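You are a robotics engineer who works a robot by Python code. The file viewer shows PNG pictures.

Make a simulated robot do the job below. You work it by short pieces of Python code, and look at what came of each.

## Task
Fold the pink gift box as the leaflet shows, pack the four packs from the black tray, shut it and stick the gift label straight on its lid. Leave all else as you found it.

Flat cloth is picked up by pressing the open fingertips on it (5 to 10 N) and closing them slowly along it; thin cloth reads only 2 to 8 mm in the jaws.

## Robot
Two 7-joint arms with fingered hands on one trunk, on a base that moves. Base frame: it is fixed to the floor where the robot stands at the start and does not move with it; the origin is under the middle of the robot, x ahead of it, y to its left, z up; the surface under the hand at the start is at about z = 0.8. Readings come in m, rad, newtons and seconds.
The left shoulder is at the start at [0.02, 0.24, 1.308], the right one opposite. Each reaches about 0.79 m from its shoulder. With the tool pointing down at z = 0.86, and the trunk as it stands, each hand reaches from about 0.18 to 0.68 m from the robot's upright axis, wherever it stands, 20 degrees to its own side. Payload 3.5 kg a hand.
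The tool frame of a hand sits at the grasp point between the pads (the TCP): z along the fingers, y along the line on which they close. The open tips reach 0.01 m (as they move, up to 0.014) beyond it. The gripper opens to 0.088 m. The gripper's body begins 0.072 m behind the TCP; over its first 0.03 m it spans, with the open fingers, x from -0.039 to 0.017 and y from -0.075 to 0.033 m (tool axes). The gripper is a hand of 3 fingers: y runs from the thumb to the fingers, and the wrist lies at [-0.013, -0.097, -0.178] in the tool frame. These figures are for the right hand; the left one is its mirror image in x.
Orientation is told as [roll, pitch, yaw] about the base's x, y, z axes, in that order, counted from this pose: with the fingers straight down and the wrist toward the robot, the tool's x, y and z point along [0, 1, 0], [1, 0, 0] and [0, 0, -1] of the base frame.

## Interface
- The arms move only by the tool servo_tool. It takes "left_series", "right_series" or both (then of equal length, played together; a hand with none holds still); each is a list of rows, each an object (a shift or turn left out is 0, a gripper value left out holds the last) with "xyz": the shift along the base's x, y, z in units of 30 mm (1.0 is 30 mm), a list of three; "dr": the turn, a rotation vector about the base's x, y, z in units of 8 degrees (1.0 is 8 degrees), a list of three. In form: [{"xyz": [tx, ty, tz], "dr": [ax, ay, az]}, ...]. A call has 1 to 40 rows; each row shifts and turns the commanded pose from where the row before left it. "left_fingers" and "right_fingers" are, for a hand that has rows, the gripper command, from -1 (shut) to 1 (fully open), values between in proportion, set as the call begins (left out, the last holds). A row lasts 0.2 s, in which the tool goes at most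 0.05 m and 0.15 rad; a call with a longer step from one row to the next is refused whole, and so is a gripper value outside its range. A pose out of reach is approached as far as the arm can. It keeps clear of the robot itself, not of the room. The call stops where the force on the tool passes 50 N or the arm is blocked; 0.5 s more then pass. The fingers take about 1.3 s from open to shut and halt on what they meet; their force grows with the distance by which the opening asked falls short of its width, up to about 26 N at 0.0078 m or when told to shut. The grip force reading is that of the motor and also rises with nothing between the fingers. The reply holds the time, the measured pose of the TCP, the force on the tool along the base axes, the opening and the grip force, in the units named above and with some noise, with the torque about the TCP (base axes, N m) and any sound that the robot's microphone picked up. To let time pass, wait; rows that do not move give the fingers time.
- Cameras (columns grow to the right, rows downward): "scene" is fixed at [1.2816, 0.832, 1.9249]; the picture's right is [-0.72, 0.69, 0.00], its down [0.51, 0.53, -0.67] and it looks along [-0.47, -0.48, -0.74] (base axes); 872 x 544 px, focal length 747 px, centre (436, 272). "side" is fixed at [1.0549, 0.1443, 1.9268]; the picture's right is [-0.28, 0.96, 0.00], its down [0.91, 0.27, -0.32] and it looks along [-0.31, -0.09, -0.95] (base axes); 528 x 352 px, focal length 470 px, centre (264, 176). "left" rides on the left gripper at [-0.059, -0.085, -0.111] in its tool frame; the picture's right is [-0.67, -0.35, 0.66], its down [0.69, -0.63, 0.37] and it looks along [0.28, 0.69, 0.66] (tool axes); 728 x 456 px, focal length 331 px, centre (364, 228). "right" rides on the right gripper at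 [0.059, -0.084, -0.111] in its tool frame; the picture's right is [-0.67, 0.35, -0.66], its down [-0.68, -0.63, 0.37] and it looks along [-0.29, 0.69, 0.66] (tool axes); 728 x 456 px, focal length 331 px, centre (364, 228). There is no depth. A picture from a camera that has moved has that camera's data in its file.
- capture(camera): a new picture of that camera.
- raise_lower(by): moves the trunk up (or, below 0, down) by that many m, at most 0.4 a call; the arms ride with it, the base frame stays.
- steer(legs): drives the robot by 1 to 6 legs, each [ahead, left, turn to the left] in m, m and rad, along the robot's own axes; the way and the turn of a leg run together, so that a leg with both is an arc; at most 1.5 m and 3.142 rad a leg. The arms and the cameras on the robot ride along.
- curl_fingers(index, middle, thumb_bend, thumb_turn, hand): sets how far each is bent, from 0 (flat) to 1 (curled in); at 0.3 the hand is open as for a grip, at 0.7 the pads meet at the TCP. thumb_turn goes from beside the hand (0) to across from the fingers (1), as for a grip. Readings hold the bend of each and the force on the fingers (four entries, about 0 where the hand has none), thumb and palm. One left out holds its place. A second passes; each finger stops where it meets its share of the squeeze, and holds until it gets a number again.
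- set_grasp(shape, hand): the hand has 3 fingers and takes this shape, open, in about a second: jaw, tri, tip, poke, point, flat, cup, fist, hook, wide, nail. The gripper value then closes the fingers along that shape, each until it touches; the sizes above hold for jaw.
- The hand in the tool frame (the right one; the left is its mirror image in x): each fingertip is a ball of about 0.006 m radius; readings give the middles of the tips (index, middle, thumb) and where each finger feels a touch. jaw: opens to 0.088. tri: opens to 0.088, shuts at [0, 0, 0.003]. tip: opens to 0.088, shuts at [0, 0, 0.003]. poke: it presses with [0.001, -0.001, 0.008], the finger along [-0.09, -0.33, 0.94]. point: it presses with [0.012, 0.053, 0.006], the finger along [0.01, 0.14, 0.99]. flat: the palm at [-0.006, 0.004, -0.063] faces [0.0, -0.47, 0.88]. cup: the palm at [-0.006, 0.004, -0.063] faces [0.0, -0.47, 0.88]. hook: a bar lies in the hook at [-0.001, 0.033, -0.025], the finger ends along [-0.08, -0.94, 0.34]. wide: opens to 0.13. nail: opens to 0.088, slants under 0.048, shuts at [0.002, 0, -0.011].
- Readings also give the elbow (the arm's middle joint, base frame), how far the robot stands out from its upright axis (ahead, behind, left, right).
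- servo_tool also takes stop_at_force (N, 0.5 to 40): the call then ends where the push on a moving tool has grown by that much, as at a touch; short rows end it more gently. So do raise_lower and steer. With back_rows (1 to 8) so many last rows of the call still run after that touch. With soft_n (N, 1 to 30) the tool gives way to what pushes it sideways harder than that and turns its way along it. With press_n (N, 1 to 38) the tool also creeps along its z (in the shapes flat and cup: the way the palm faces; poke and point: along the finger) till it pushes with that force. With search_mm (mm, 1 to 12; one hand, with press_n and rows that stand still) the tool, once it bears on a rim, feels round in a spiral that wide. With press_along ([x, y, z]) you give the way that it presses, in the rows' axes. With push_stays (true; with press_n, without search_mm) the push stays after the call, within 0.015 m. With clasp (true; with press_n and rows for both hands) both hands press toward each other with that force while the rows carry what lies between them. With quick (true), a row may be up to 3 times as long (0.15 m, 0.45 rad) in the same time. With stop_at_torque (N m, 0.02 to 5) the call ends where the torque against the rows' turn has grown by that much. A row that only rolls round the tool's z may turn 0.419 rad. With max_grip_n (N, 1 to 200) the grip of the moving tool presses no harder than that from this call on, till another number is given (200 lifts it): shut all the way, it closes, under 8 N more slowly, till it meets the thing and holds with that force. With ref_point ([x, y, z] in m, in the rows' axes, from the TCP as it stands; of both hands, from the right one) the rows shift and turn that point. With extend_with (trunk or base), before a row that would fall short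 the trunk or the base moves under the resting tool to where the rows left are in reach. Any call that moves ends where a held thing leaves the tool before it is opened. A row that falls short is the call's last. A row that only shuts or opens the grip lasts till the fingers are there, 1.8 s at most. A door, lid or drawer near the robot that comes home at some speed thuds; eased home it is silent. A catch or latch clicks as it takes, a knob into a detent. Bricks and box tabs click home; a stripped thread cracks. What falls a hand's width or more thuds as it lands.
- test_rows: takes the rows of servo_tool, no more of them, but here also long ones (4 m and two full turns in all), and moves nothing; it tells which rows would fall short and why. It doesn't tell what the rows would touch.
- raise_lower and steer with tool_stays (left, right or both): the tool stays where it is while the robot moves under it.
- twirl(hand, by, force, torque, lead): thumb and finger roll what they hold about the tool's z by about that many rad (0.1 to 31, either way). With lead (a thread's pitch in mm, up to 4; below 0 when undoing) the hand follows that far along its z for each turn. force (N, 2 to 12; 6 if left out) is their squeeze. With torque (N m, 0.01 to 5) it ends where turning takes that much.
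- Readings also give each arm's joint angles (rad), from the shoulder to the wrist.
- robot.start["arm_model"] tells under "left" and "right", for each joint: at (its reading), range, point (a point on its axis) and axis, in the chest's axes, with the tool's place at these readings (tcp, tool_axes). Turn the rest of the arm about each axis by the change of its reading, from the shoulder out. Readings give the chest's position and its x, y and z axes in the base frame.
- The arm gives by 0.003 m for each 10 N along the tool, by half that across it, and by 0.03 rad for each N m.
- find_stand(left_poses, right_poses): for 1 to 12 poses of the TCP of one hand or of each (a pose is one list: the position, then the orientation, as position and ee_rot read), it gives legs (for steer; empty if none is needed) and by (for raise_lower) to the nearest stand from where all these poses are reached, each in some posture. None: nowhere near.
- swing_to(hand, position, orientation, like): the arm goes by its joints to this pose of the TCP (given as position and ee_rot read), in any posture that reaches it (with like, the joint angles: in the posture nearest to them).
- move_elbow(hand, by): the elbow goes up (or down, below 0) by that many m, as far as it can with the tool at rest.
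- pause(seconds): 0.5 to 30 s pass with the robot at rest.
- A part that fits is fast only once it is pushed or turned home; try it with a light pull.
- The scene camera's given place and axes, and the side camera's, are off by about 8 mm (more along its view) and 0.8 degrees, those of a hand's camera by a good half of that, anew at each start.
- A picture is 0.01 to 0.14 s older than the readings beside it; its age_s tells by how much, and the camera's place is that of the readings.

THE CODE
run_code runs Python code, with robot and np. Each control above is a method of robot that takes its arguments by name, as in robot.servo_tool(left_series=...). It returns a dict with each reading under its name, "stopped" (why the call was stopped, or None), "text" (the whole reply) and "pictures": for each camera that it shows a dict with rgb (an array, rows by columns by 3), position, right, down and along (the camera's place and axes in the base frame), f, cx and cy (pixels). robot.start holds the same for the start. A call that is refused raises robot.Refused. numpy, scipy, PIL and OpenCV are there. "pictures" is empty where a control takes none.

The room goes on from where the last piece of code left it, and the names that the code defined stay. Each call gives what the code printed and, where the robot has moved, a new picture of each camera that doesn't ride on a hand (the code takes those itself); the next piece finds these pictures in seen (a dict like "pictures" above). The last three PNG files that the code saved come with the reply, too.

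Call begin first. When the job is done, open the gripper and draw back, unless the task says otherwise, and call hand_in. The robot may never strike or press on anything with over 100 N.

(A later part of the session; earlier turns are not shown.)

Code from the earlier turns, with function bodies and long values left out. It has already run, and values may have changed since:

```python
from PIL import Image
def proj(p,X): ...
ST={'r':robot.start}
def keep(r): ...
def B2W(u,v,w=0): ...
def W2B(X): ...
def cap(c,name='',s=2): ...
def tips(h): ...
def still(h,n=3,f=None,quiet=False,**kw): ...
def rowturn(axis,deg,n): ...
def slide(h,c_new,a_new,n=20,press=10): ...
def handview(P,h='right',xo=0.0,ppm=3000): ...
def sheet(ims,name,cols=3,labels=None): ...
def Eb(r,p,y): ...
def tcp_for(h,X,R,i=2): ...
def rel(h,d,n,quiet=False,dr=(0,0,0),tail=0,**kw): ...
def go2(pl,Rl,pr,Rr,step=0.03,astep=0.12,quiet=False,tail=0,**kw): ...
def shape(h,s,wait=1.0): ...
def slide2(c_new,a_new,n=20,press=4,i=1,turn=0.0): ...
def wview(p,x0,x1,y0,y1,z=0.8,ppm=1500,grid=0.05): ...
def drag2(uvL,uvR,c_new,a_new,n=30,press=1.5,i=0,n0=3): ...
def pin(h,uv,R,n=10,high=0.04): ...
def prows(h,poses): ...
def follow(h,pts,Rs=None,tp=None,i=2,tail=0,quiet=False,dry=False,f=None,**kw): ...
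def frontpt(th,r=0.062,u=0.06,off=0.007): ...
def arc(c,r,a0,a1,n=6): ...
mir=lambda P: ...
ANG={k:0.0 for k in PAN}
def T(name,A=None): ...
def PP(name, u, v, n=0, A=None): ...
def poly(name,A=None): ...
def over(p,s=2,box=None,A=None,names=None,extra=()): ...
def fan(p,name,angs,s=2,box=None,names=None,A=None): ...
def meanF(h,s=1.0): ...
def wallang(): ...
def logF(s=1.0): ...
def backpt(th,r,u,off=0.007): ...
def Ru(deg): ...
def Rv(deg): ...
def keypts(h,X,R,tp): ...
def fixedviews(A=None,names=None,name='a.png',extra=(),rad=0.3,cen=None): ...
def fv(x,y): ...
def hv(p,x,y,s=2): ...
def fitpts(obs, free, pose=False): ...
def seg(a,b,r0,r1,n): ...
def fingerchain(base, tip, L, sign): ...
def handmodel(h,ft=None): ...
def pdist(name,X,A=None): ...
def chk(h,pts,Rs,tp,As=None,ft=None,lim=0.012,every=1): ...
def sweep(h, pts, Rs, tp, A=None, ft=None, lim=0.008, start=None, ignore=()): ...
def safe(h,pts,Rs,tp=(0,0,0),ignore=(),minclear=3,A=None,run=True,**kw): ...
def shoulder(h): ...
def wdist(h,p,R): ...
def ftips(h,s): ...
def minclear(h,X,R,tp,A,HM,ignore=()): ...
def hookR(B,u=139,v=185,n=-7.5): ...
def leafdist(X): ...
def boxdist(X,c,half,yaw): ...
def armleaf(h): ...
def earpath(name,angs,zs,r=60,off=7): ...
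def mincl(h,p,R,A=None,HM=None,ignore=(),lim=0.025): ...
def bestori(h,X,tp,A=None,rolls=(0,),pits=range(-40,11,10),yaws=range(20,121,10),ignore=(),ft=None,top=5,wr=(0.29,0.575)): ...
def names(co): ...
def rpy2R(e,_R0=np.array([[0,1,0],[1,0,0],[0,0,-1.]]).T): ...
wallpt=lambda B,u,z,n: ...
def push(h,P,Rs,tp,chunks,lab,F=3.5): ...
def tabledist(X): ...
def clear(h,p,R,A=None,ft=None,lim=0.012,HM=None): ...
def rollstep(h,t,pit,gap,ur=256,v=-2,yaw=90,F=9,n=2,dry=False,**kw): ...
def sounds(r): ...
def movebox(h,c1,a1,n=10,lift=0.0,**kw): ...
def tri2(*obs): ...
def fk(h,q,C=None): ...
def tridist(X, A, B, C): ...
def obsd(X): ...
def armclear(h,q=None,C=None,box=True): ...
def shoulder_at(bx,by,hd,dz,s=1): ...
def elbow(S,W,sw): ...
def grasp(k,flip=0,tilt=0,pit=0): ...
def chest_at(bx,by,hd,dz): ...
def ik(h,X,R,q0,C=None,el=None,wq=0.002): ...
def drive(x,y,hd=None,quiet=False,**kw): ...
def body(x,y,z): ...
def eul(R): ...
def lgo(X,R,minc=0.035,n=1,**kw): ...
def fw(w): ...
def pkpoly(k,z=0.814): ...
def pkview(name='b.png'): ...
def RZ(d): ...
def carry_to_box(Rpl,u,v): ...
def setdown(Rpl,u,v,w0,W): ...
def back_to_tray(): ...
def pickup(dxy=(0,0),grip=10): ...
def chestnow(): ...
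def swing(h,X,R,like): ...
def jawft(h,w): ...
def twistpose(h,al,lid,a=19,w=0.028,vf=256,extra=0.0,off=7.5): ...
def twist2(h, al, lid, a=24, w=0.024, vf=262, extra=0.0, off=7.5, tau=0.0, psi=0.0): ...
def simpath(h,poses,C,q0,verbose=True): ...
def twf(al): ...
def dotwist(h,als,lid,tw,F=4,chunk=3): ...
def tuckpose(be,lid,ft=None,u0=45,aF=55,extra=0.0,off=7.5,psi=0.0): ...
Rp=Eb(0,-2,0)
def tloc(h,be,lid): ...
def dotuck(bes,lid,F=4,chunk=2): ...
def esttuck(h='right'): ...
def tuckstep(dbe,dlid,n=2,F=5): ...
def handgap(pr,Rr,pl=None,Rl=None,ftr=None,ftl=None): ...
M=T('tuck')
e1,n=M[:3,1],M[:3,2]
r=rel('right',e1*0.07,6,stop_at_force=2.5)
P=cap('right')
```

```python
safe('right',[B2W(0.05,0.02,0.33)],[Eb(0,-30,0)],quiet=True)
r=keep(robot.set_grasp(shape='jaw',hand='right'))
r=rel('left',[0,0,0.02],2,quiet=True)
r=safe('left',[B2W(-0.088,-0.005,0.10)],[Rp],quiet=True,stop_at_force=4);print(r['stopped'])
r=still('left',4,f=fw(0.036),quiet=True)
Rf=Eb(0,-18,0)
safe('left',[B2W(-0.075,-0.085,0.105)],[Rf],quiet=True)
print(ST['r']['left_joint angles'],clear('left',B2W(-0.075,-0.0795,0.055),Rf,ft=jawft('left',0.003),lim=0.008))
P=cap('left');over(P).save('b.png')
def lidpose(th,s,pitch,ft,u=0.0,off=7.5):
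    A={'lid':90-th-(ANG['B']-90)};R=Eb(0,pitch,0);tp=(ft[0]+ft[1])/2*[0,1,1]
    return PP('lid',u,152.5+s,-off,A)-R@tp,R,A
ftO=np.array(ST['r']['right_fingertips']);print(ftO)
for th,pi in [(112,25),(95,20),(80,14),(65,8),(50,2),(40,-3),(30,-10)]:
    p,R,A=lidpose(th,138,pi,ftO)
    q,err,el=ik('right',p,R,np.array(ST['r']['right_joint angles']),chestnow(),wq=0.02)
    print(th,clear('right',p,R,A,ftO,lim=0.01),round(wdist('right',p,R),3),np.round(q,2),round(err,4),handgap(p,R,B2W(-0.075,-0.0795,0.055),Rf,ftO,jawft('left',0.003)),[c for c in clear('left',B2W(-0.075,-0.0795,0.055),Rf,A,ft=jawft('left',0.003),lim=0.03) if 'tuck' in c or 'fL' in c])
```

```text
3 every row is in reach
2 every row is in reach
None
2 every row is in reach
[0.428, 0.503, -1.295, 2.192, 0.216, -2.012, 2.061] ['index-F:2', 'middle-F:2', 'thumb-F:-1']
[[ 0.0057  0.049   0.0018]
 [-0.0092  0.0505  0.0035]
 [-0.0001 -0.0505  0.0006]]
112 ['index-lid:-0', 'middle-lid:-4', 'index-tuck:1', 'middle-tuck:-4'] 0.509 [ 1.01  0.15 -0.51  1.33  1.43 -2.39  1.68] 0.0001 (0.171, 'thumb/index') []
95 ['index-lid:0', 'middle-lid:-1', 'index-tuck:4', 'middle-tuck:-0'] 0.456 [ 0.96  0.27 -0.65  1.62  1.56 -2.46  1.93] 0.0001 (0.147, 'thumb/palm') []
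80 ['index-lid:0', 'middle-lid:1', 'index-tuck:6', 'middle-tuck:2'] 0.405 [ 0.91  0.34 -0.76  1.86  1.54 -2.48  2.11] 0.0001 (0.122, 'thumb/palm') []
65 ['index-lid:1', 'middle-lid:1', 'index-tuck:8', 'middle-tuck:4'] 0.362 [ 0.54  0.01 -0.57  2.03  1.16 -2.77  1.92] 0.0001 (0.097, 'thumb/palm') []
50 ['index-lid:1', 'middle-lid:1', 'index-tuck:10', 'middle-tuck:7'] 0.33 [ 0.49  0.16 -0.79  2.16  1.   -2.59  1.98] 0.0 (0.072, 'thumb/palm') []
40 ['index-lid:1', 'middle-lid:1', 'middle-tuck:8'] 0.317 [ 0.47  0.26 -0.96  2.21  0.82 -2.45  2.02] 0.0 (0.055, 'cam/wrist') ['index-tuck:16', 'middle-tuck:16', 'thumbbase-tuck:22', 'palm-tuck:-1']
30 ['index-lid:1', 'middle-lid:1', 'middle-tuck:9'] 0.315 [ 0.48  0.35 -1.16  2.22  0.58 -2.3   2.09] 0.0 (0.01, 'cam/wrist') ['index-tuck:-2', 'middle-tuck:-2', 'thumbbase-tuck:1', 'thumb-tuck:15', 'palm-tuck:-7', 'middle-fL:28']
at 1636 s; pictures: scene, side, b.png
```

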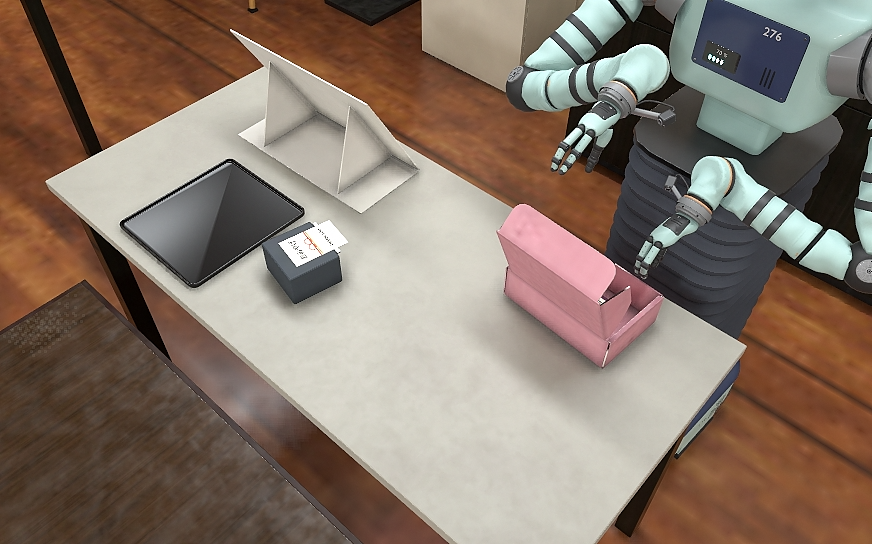

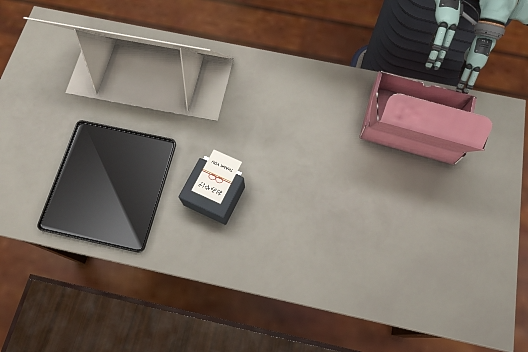

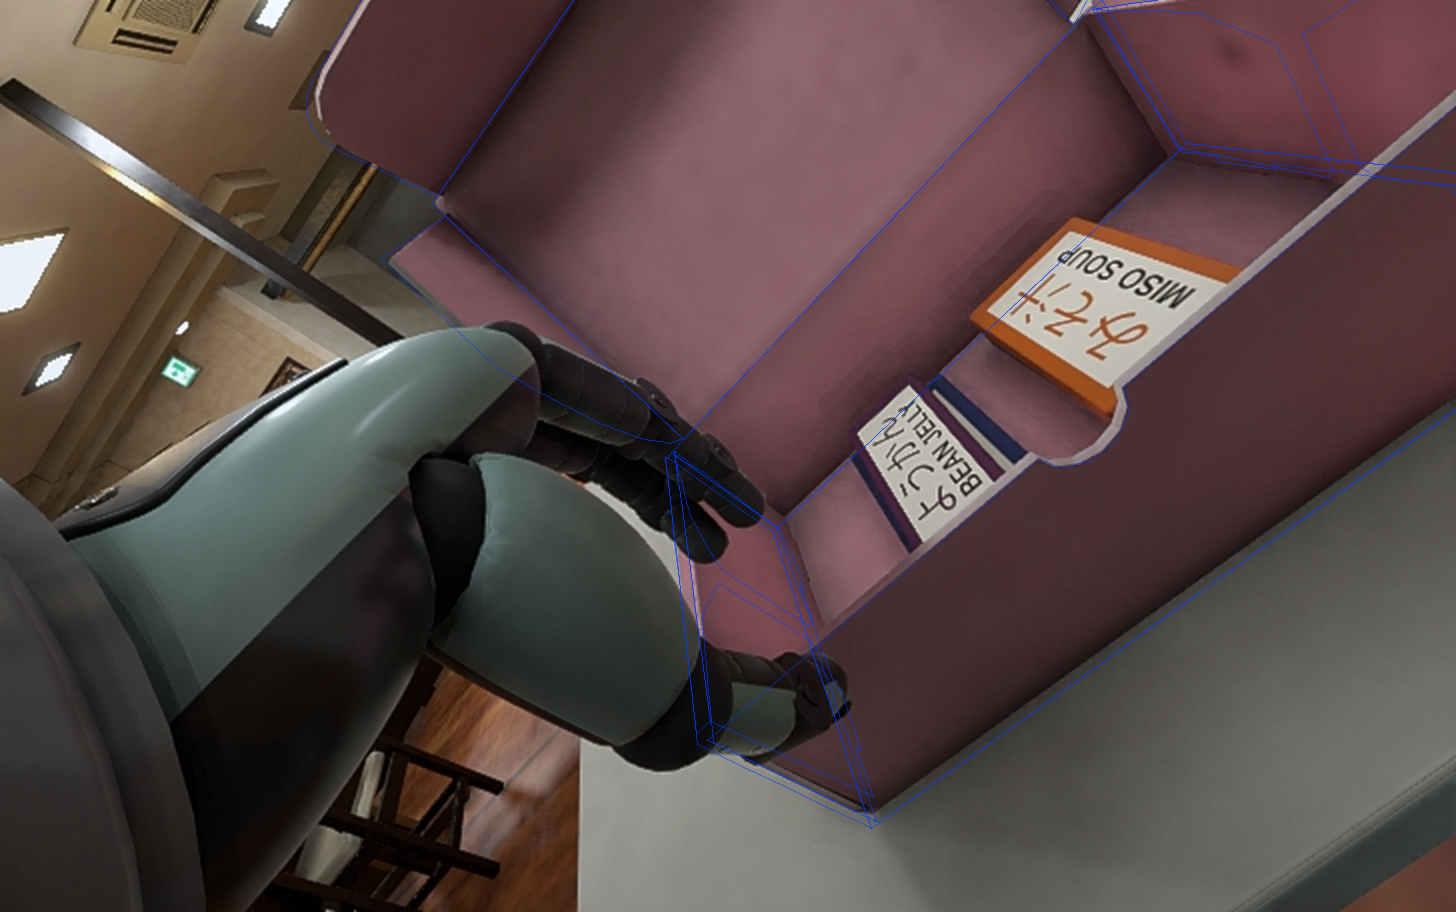

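```python
r=safe('left',[B2W(-0.075,-0.080,0.08),B2W(-0.075,-0.0785,0.056)],[Rf,Rf],stop_at_force=3,quiet=True);assert not r['stopped']
r=still('left',6,f=-1,max_grip_n=20);print(np.round(W2B(tips('left'))*1000,1).tolist())
r=still('left',5,press_n=8,push_stays=True,press_along=[0,0,-1]);print(np.round(W2B(tips('left'))*1000,1).tolist())
def lp(th):
    return lidpose(th,np.interp(th,[30,50,112],[128,130,143]),np.interp(th,[30,40,50,65,80,95,112],[-10,-4,1,7,14,22,32]),ftO)
p,R,A=lp(112);M=T('lid');e1,n=M[:3,1],M[:3,2]
safe('right',[p+[-0.02,0,0.13],p-n*0.02+[0,0,0.07],p-n*0.012],[Eb(0,15,0),R,R])
PS=[lp(th) for th in range(112,29,-4)]
follow('right',[q[0] for q in PS],[q[1] for q in PS],tp=(0,0,0),dry=True)
P=cap('right');over(P).save('b.png');fixedviews(name='a.png',cen=B2W(0,0.04,0.12))
```

```text
2 every row is in reach
left p [0.3592 0.4403 0.8555] e [ -0.2 -17.9  -0.5] F [-0.2, -0.4, 0.4] w 0.0004 ff [12.8, 5.8, 0.1, 0.0, 19.1, 0.1]
  >> left_mean force: [0.16, 0.04, 0.11]
  >> left_touch: [[-0.0047, -0.0001, 0.0024], [0.01, -0.0005, 0.0019], [-0.0007, -0.0041, 0.0027]]
  >> right_mean force: [0.02, 0.03, 0.01]
  >> stops so far: 1, the hardest at 52 N
t 1640.5 stopped None
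[[-68.1, -75.9, 53.4], [-82.1, -74.9, 53.4], [-71.2, -85.0, 51.0]]
left p [0.361  0.4396 0.8535] e [ -0.3 -18.1  -0.4] F [-1.8, 3.6, 10.1] w 0.0004 ff [13.6, 6.4, 0.0, 0.1, 20.5, 0.0]
  >> left_mean force: [-0.77, 1.18, 5.85]
  >> left_still pressing with: 8
  >> left_touch: [[-0.0055, 0.0004, 0.0028], [0.0103, -0.0006, 0.0019], [0.0, -0.0033, 0.0032]]
  >> right_mean force: [0.15, -0.12, 0.02]
  >> stops so far: 1, the hardest at 52 N
t 1641.8 stopped None
[[-66.6, -73.4, 52.6], [-81.8, -73.1, 51.4], [-71.6, -81.4, 50.5]]
clearance {'thumb-tuck': (3.0, 2)}
11 every row is in reach
right p [0.5474 0.3606 1.0257] e [-0.2 32.  -0.9] F [0.0, 0.5, 0.5] w 0.0814 ff [0.0, 0.1, 0.1, 0.1, 0.3, 0.0]
  >> left_still pressing with: 8
  >> left_touch: [[-0.0044, 0.0002, 0.0035], [0.0095, -0.0003, 0.0016], [0.0007, -0.0036, 0.0031]]
  >> right_touch: [-, -, [0.0006, -0.038, -0.0202]]
  >> stops so far: 1, the hardest at 52 N
t 1645.2 stopped None
   tips [[-0.6, 150.9, 198.2], [14.3, 151.3, 196.0], [5.0, 67.1, 251.9]]
21 every row is in reach
at 1645 s; pictures: scene, side, b.png, a.png
```

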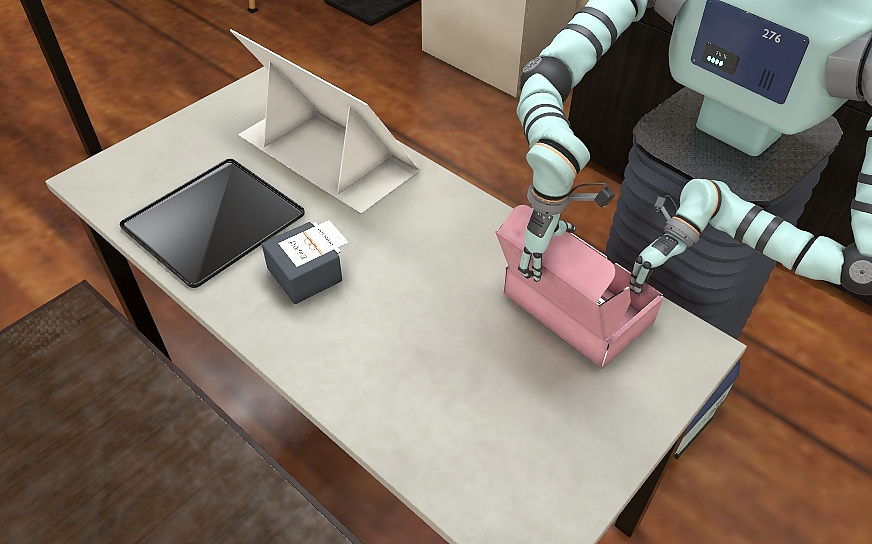

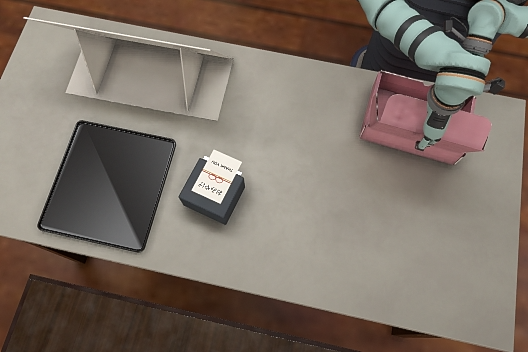

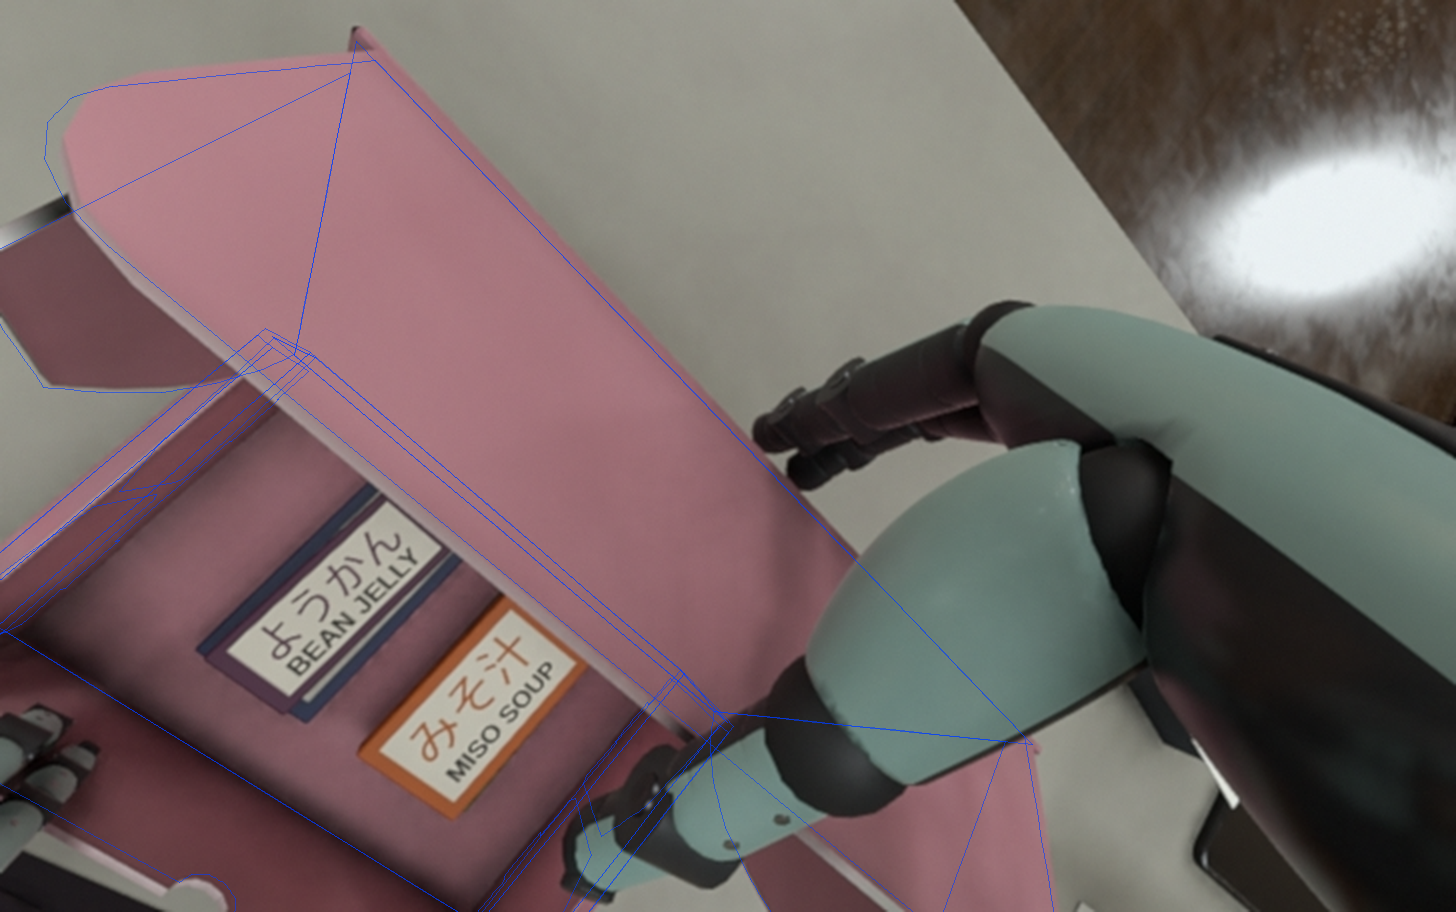

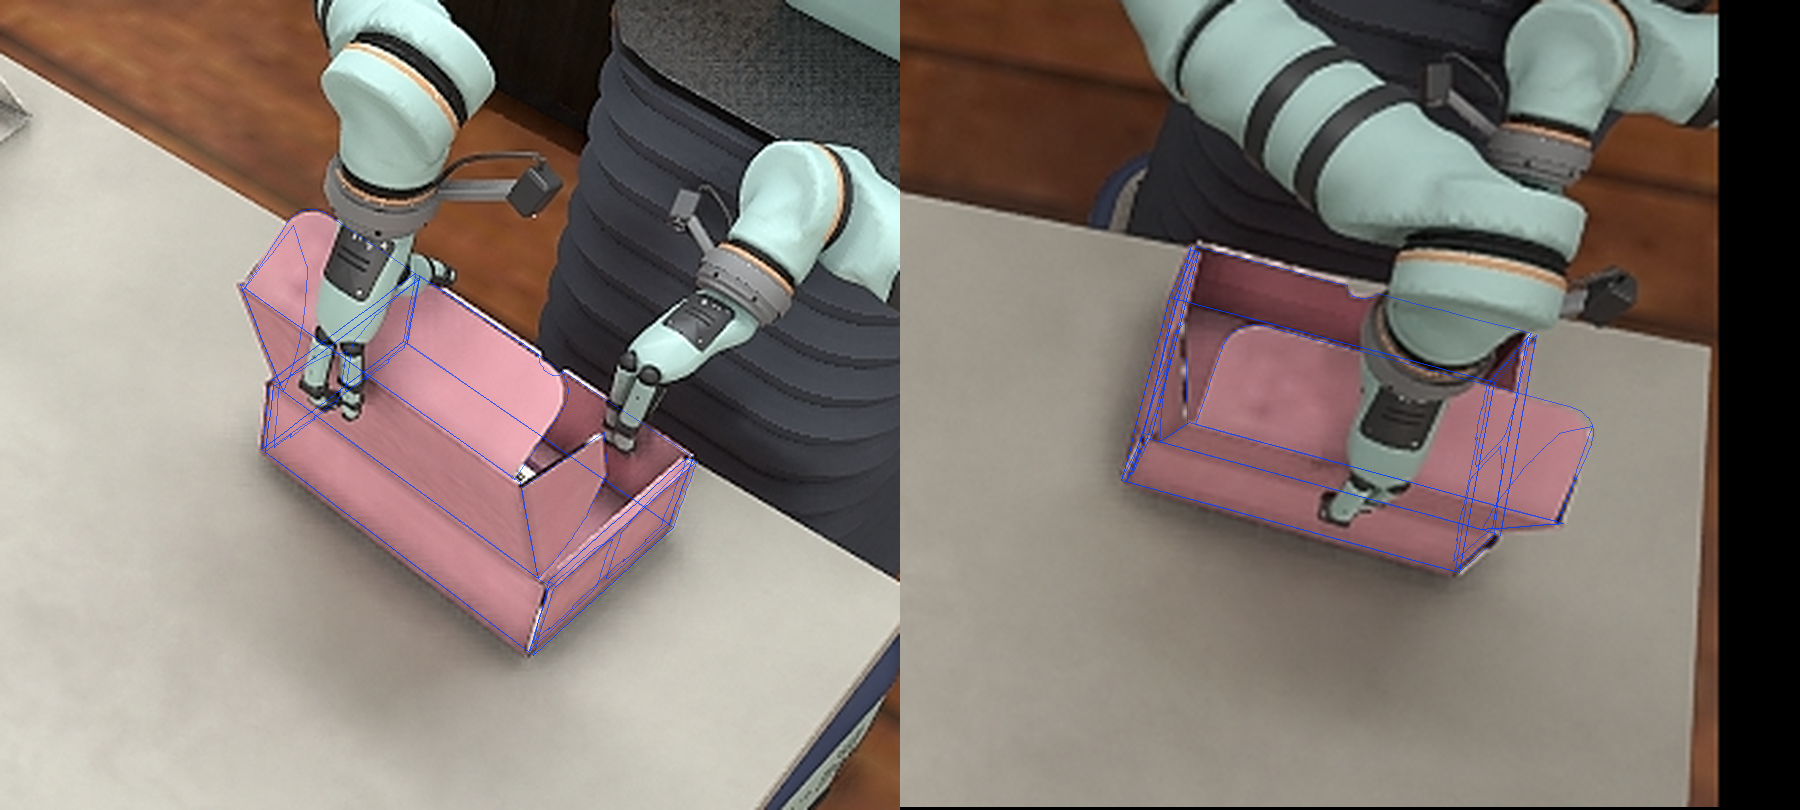

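```python
def closelid(ths,F=4,chunk=2,fn=None):
    h='right';fn=fn or lp
    for i in range(0,len(ths),chunk):
        PS=[fn(t) for t in ths[i:i+chunk]]
        r=follow(h,[q[0] for q in PS],[q[1] for q in PS],tp=(0,0,0),stop_at_force=F,quiet=True);th=ths[i:i+chunk][-1]
        t=W2B(tips(h)[:2].mean(0))*1000;d=np.array([79.5-t[1],t[2]-74]);rr=np.hypot(*d);est=np.degrees(np.arctan2(d[1],d[0])-np.arcsin(7.5/rr))
        print(th,'est',round(est,1),'s',round(rr),r[h+'_wrist_force'],r[h+'_finger forces'],'left',r['left_wrist_force'],r['stopped'],'out of reach' in r['text'],sounds(r))
        ANG['lid']=90-est-(ANG['B']-90)
        if r['stopped'] or 'out of reach' in r['text']: return False
    return True
closelid(list(range(112,71,-4)))
P=cap('left');over(P).save('b.png');fixedviews(name='a.png',cen=B2W(0,0.02,0.1))
```

```text
108 est 107.4 s 143 [1.2, 0.2, -0.3] [0.2, 0.1, 0.0, 0.0, 0.0, 0.0] left [-1.2, 0.7, 7.8] None False []
100 est 100.0 s 141 [1.0, -0.4, -0.9] [0.7, 0.0, 0.0, 0.1, 0.1, 0.0] left [-1.4, 1.1, 7.3] None False []
92 est 91.7 s 139 [0.4, 0.3, -0.2] [0.8, 0.3, 0.0, 0.0, 0.0, 0.0] left [-0.6, 0.4, 8.1] None False []
84 est 80.9 s 138 [1.6, -0.3, -0.7] [0.8, 0.1, 0.0, 0.1, 0.0, 0.1] left [-1.1, 0.1, 7.6] None False []
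76 est 74.2 s 137 [1.7, 0.0, 0.7] [1.2, 0.0, 0.0, 0.0, 0.0, 0.1] left [-0.6, 1.6, 6.6] None False []
72 est 70.7 s 135 [2.3, 0.4, 2.0] [3.2, 0.0, 0.0, 0.0, 0.1, 0.1] left [-0.6, 1.6, 7.4] None False []
at 1655 s; pictures: scene, side, b.png, a.png
```

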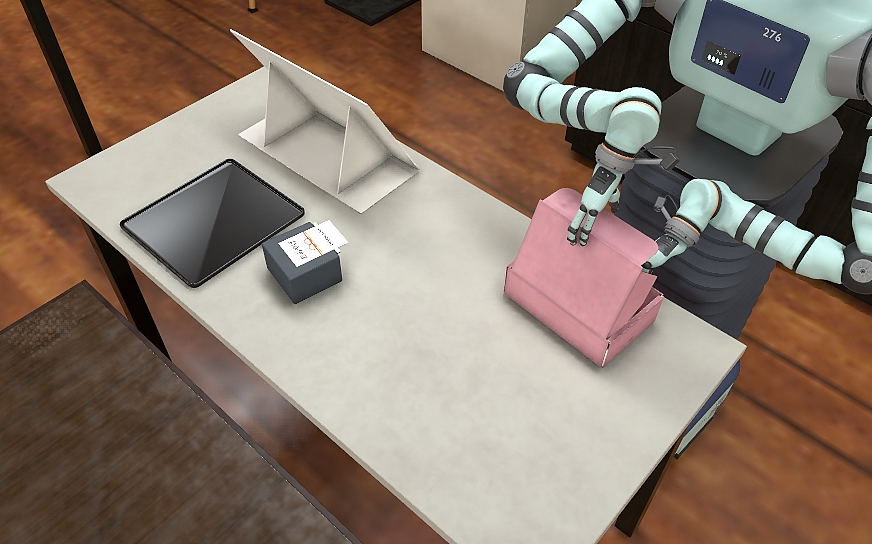

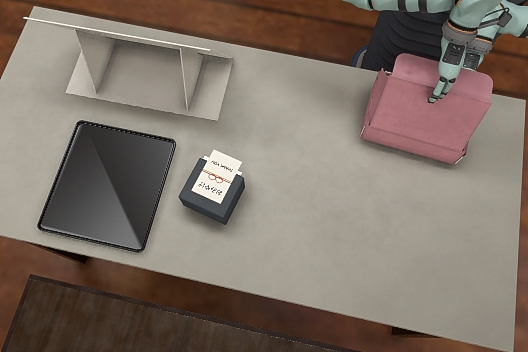

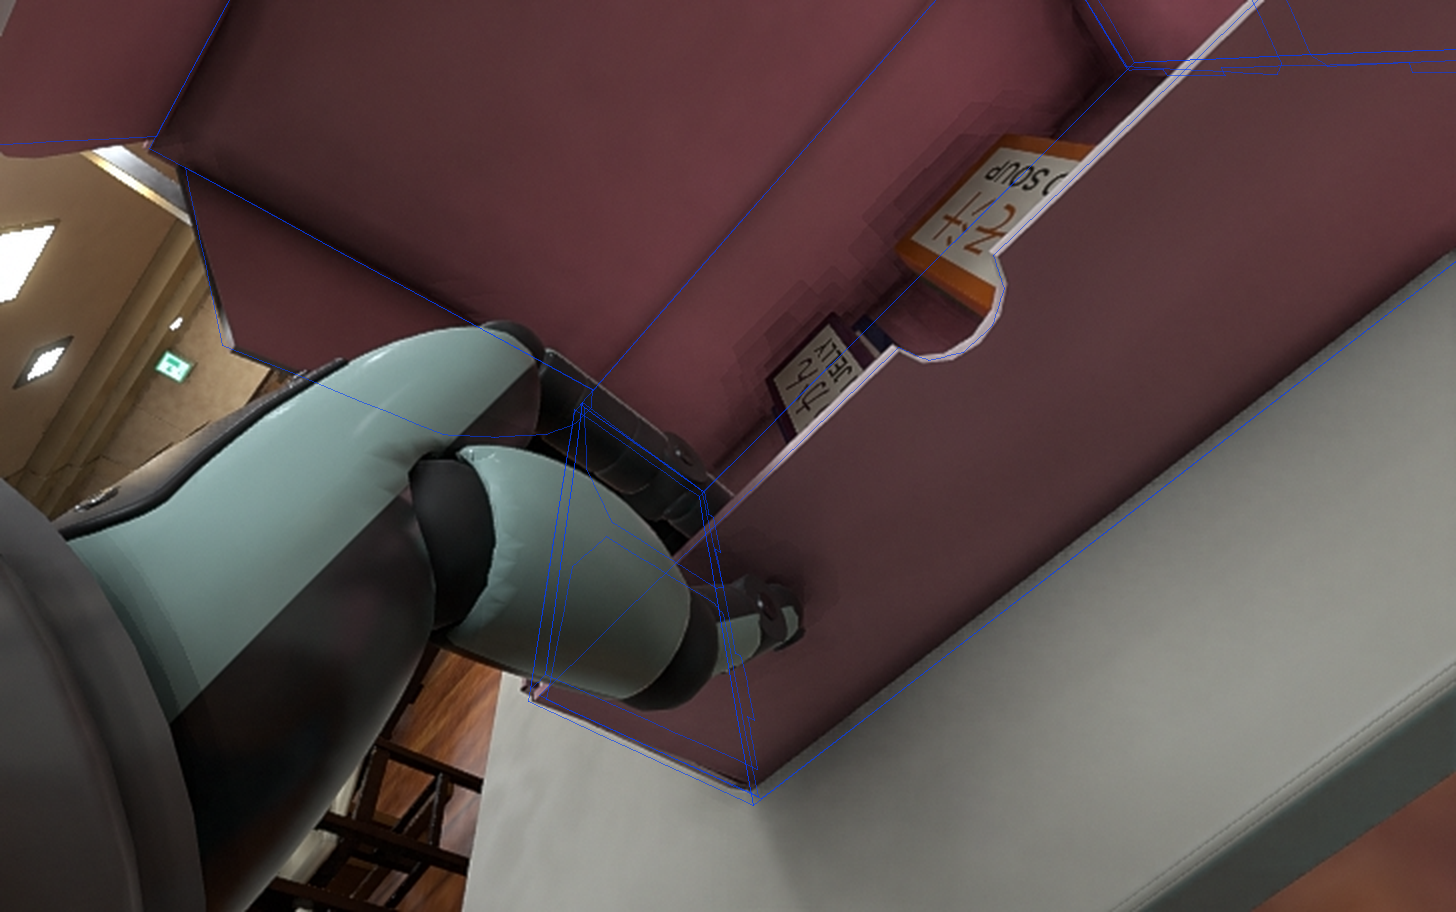

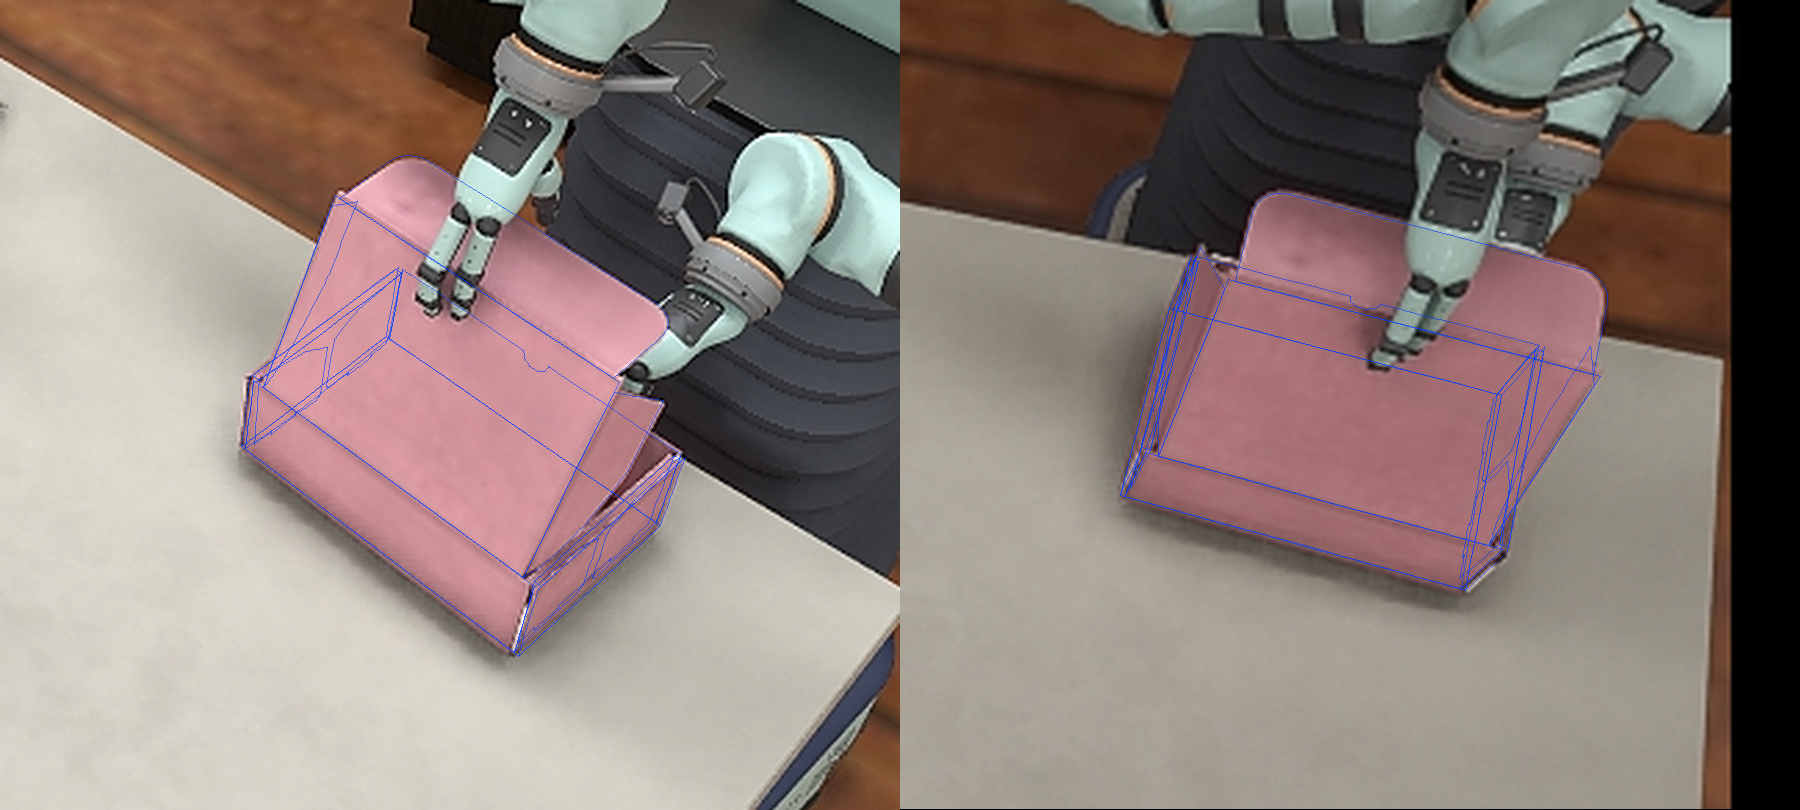

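```python
for th in (70.5,69,67.5,66,64.5,63):
    ok=closelid([th],F=3,chunk=1)
    if not ok or sum(ST['r']['right_finger forces'][:2])>6: break
ims=[]
for c in ('scene','side'):
    p=cap(c);q=proj(p,B2W(0,0.03,0.09));r_=0.19*p['f']/((B2W(0,0.03,0.09)-p['position'])@p['along'])
    ims.append(Image.fromarray(p['rgb']).crop((int(q[0]-r_),int(q[1]-r_),int(q[0]+r_),int(q[1]+r_))).resize((900,900),Image.BICUBIC))
S=Image.new('RGB',(1800,900));S.paste(ims[0],(0,0));S.paste(ims[1],(900,0));S.save('a.png')
```

```text
70.5 est 68.4 s 137 [2.2, 0.9, 2.3] [3.0, 0.0, 0.0, 0.0, 0.0, 0.0] left [-2.9, -0.2, 8.1] None False []
69 est 67.3 s 136 [4.2, -0.3, 1.6] [4.2, 0.0, 0.0, 0.0, 0.0, 0.1] left [-4.1, 1.3, 8.5] None False []
67.5 est 66.2 s 137 [3.1, 0.2, 4.8] [5.3, 0.1, 0.0, 0.0, 0.1, 0.0] left [-3.7, -0.3, 8.9] None False []
66 est 65.6 s 136 [3.3, 0.4, 3.0] [4.5, 0.0, 0.0, 0.0, 0.0, 0.1] left [-4.0, 0.0, 7.7] stopped in row 1 (right hand): the force on the tool changed by as much as was asked; the commanded pose now lies on the row's line, as far along as the tool got False []
at 1661 s; pictures: scene, side, a.png
```

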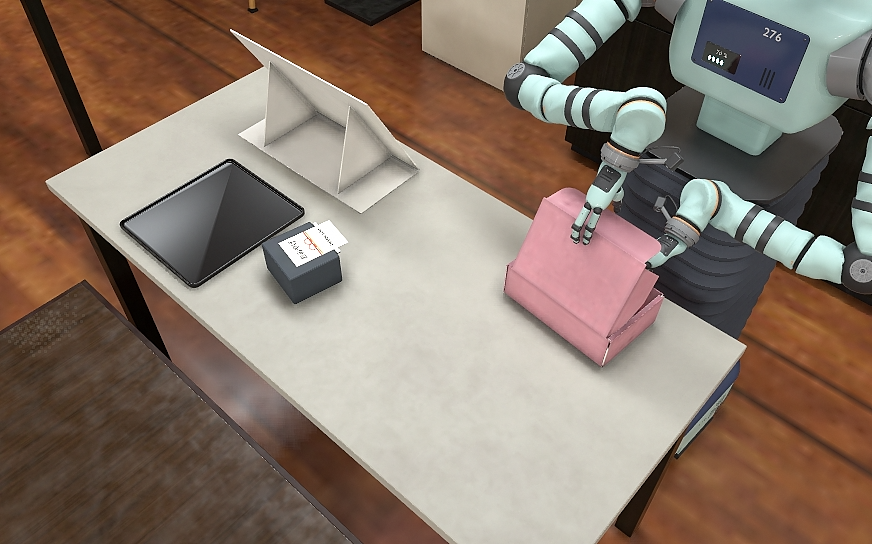

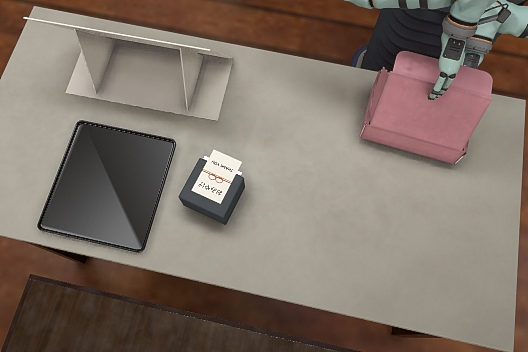

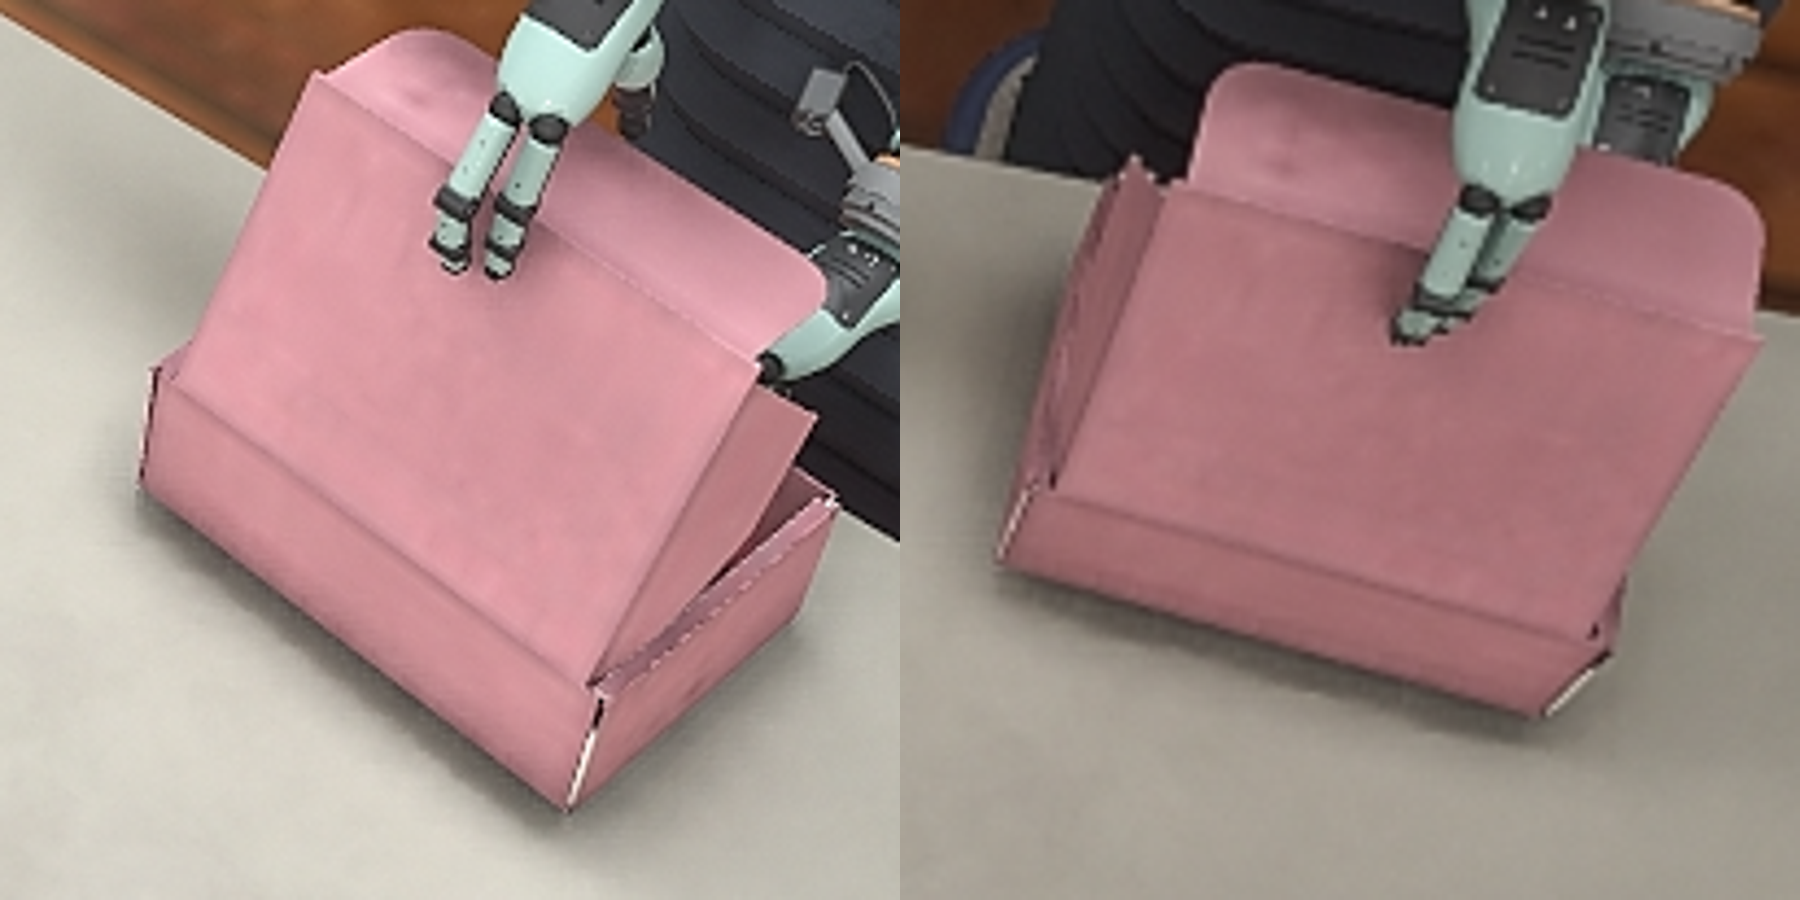

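```python
P=cap('left');over(P).save('b.png');P2=cap('right');over(P2).save('c.png');fixedviews(name='a.png',cen=B2W(0,0.02,0.1),rad=0.2)
```

```text
at 1665 s; pictures: b.png, c.png, a.png
```

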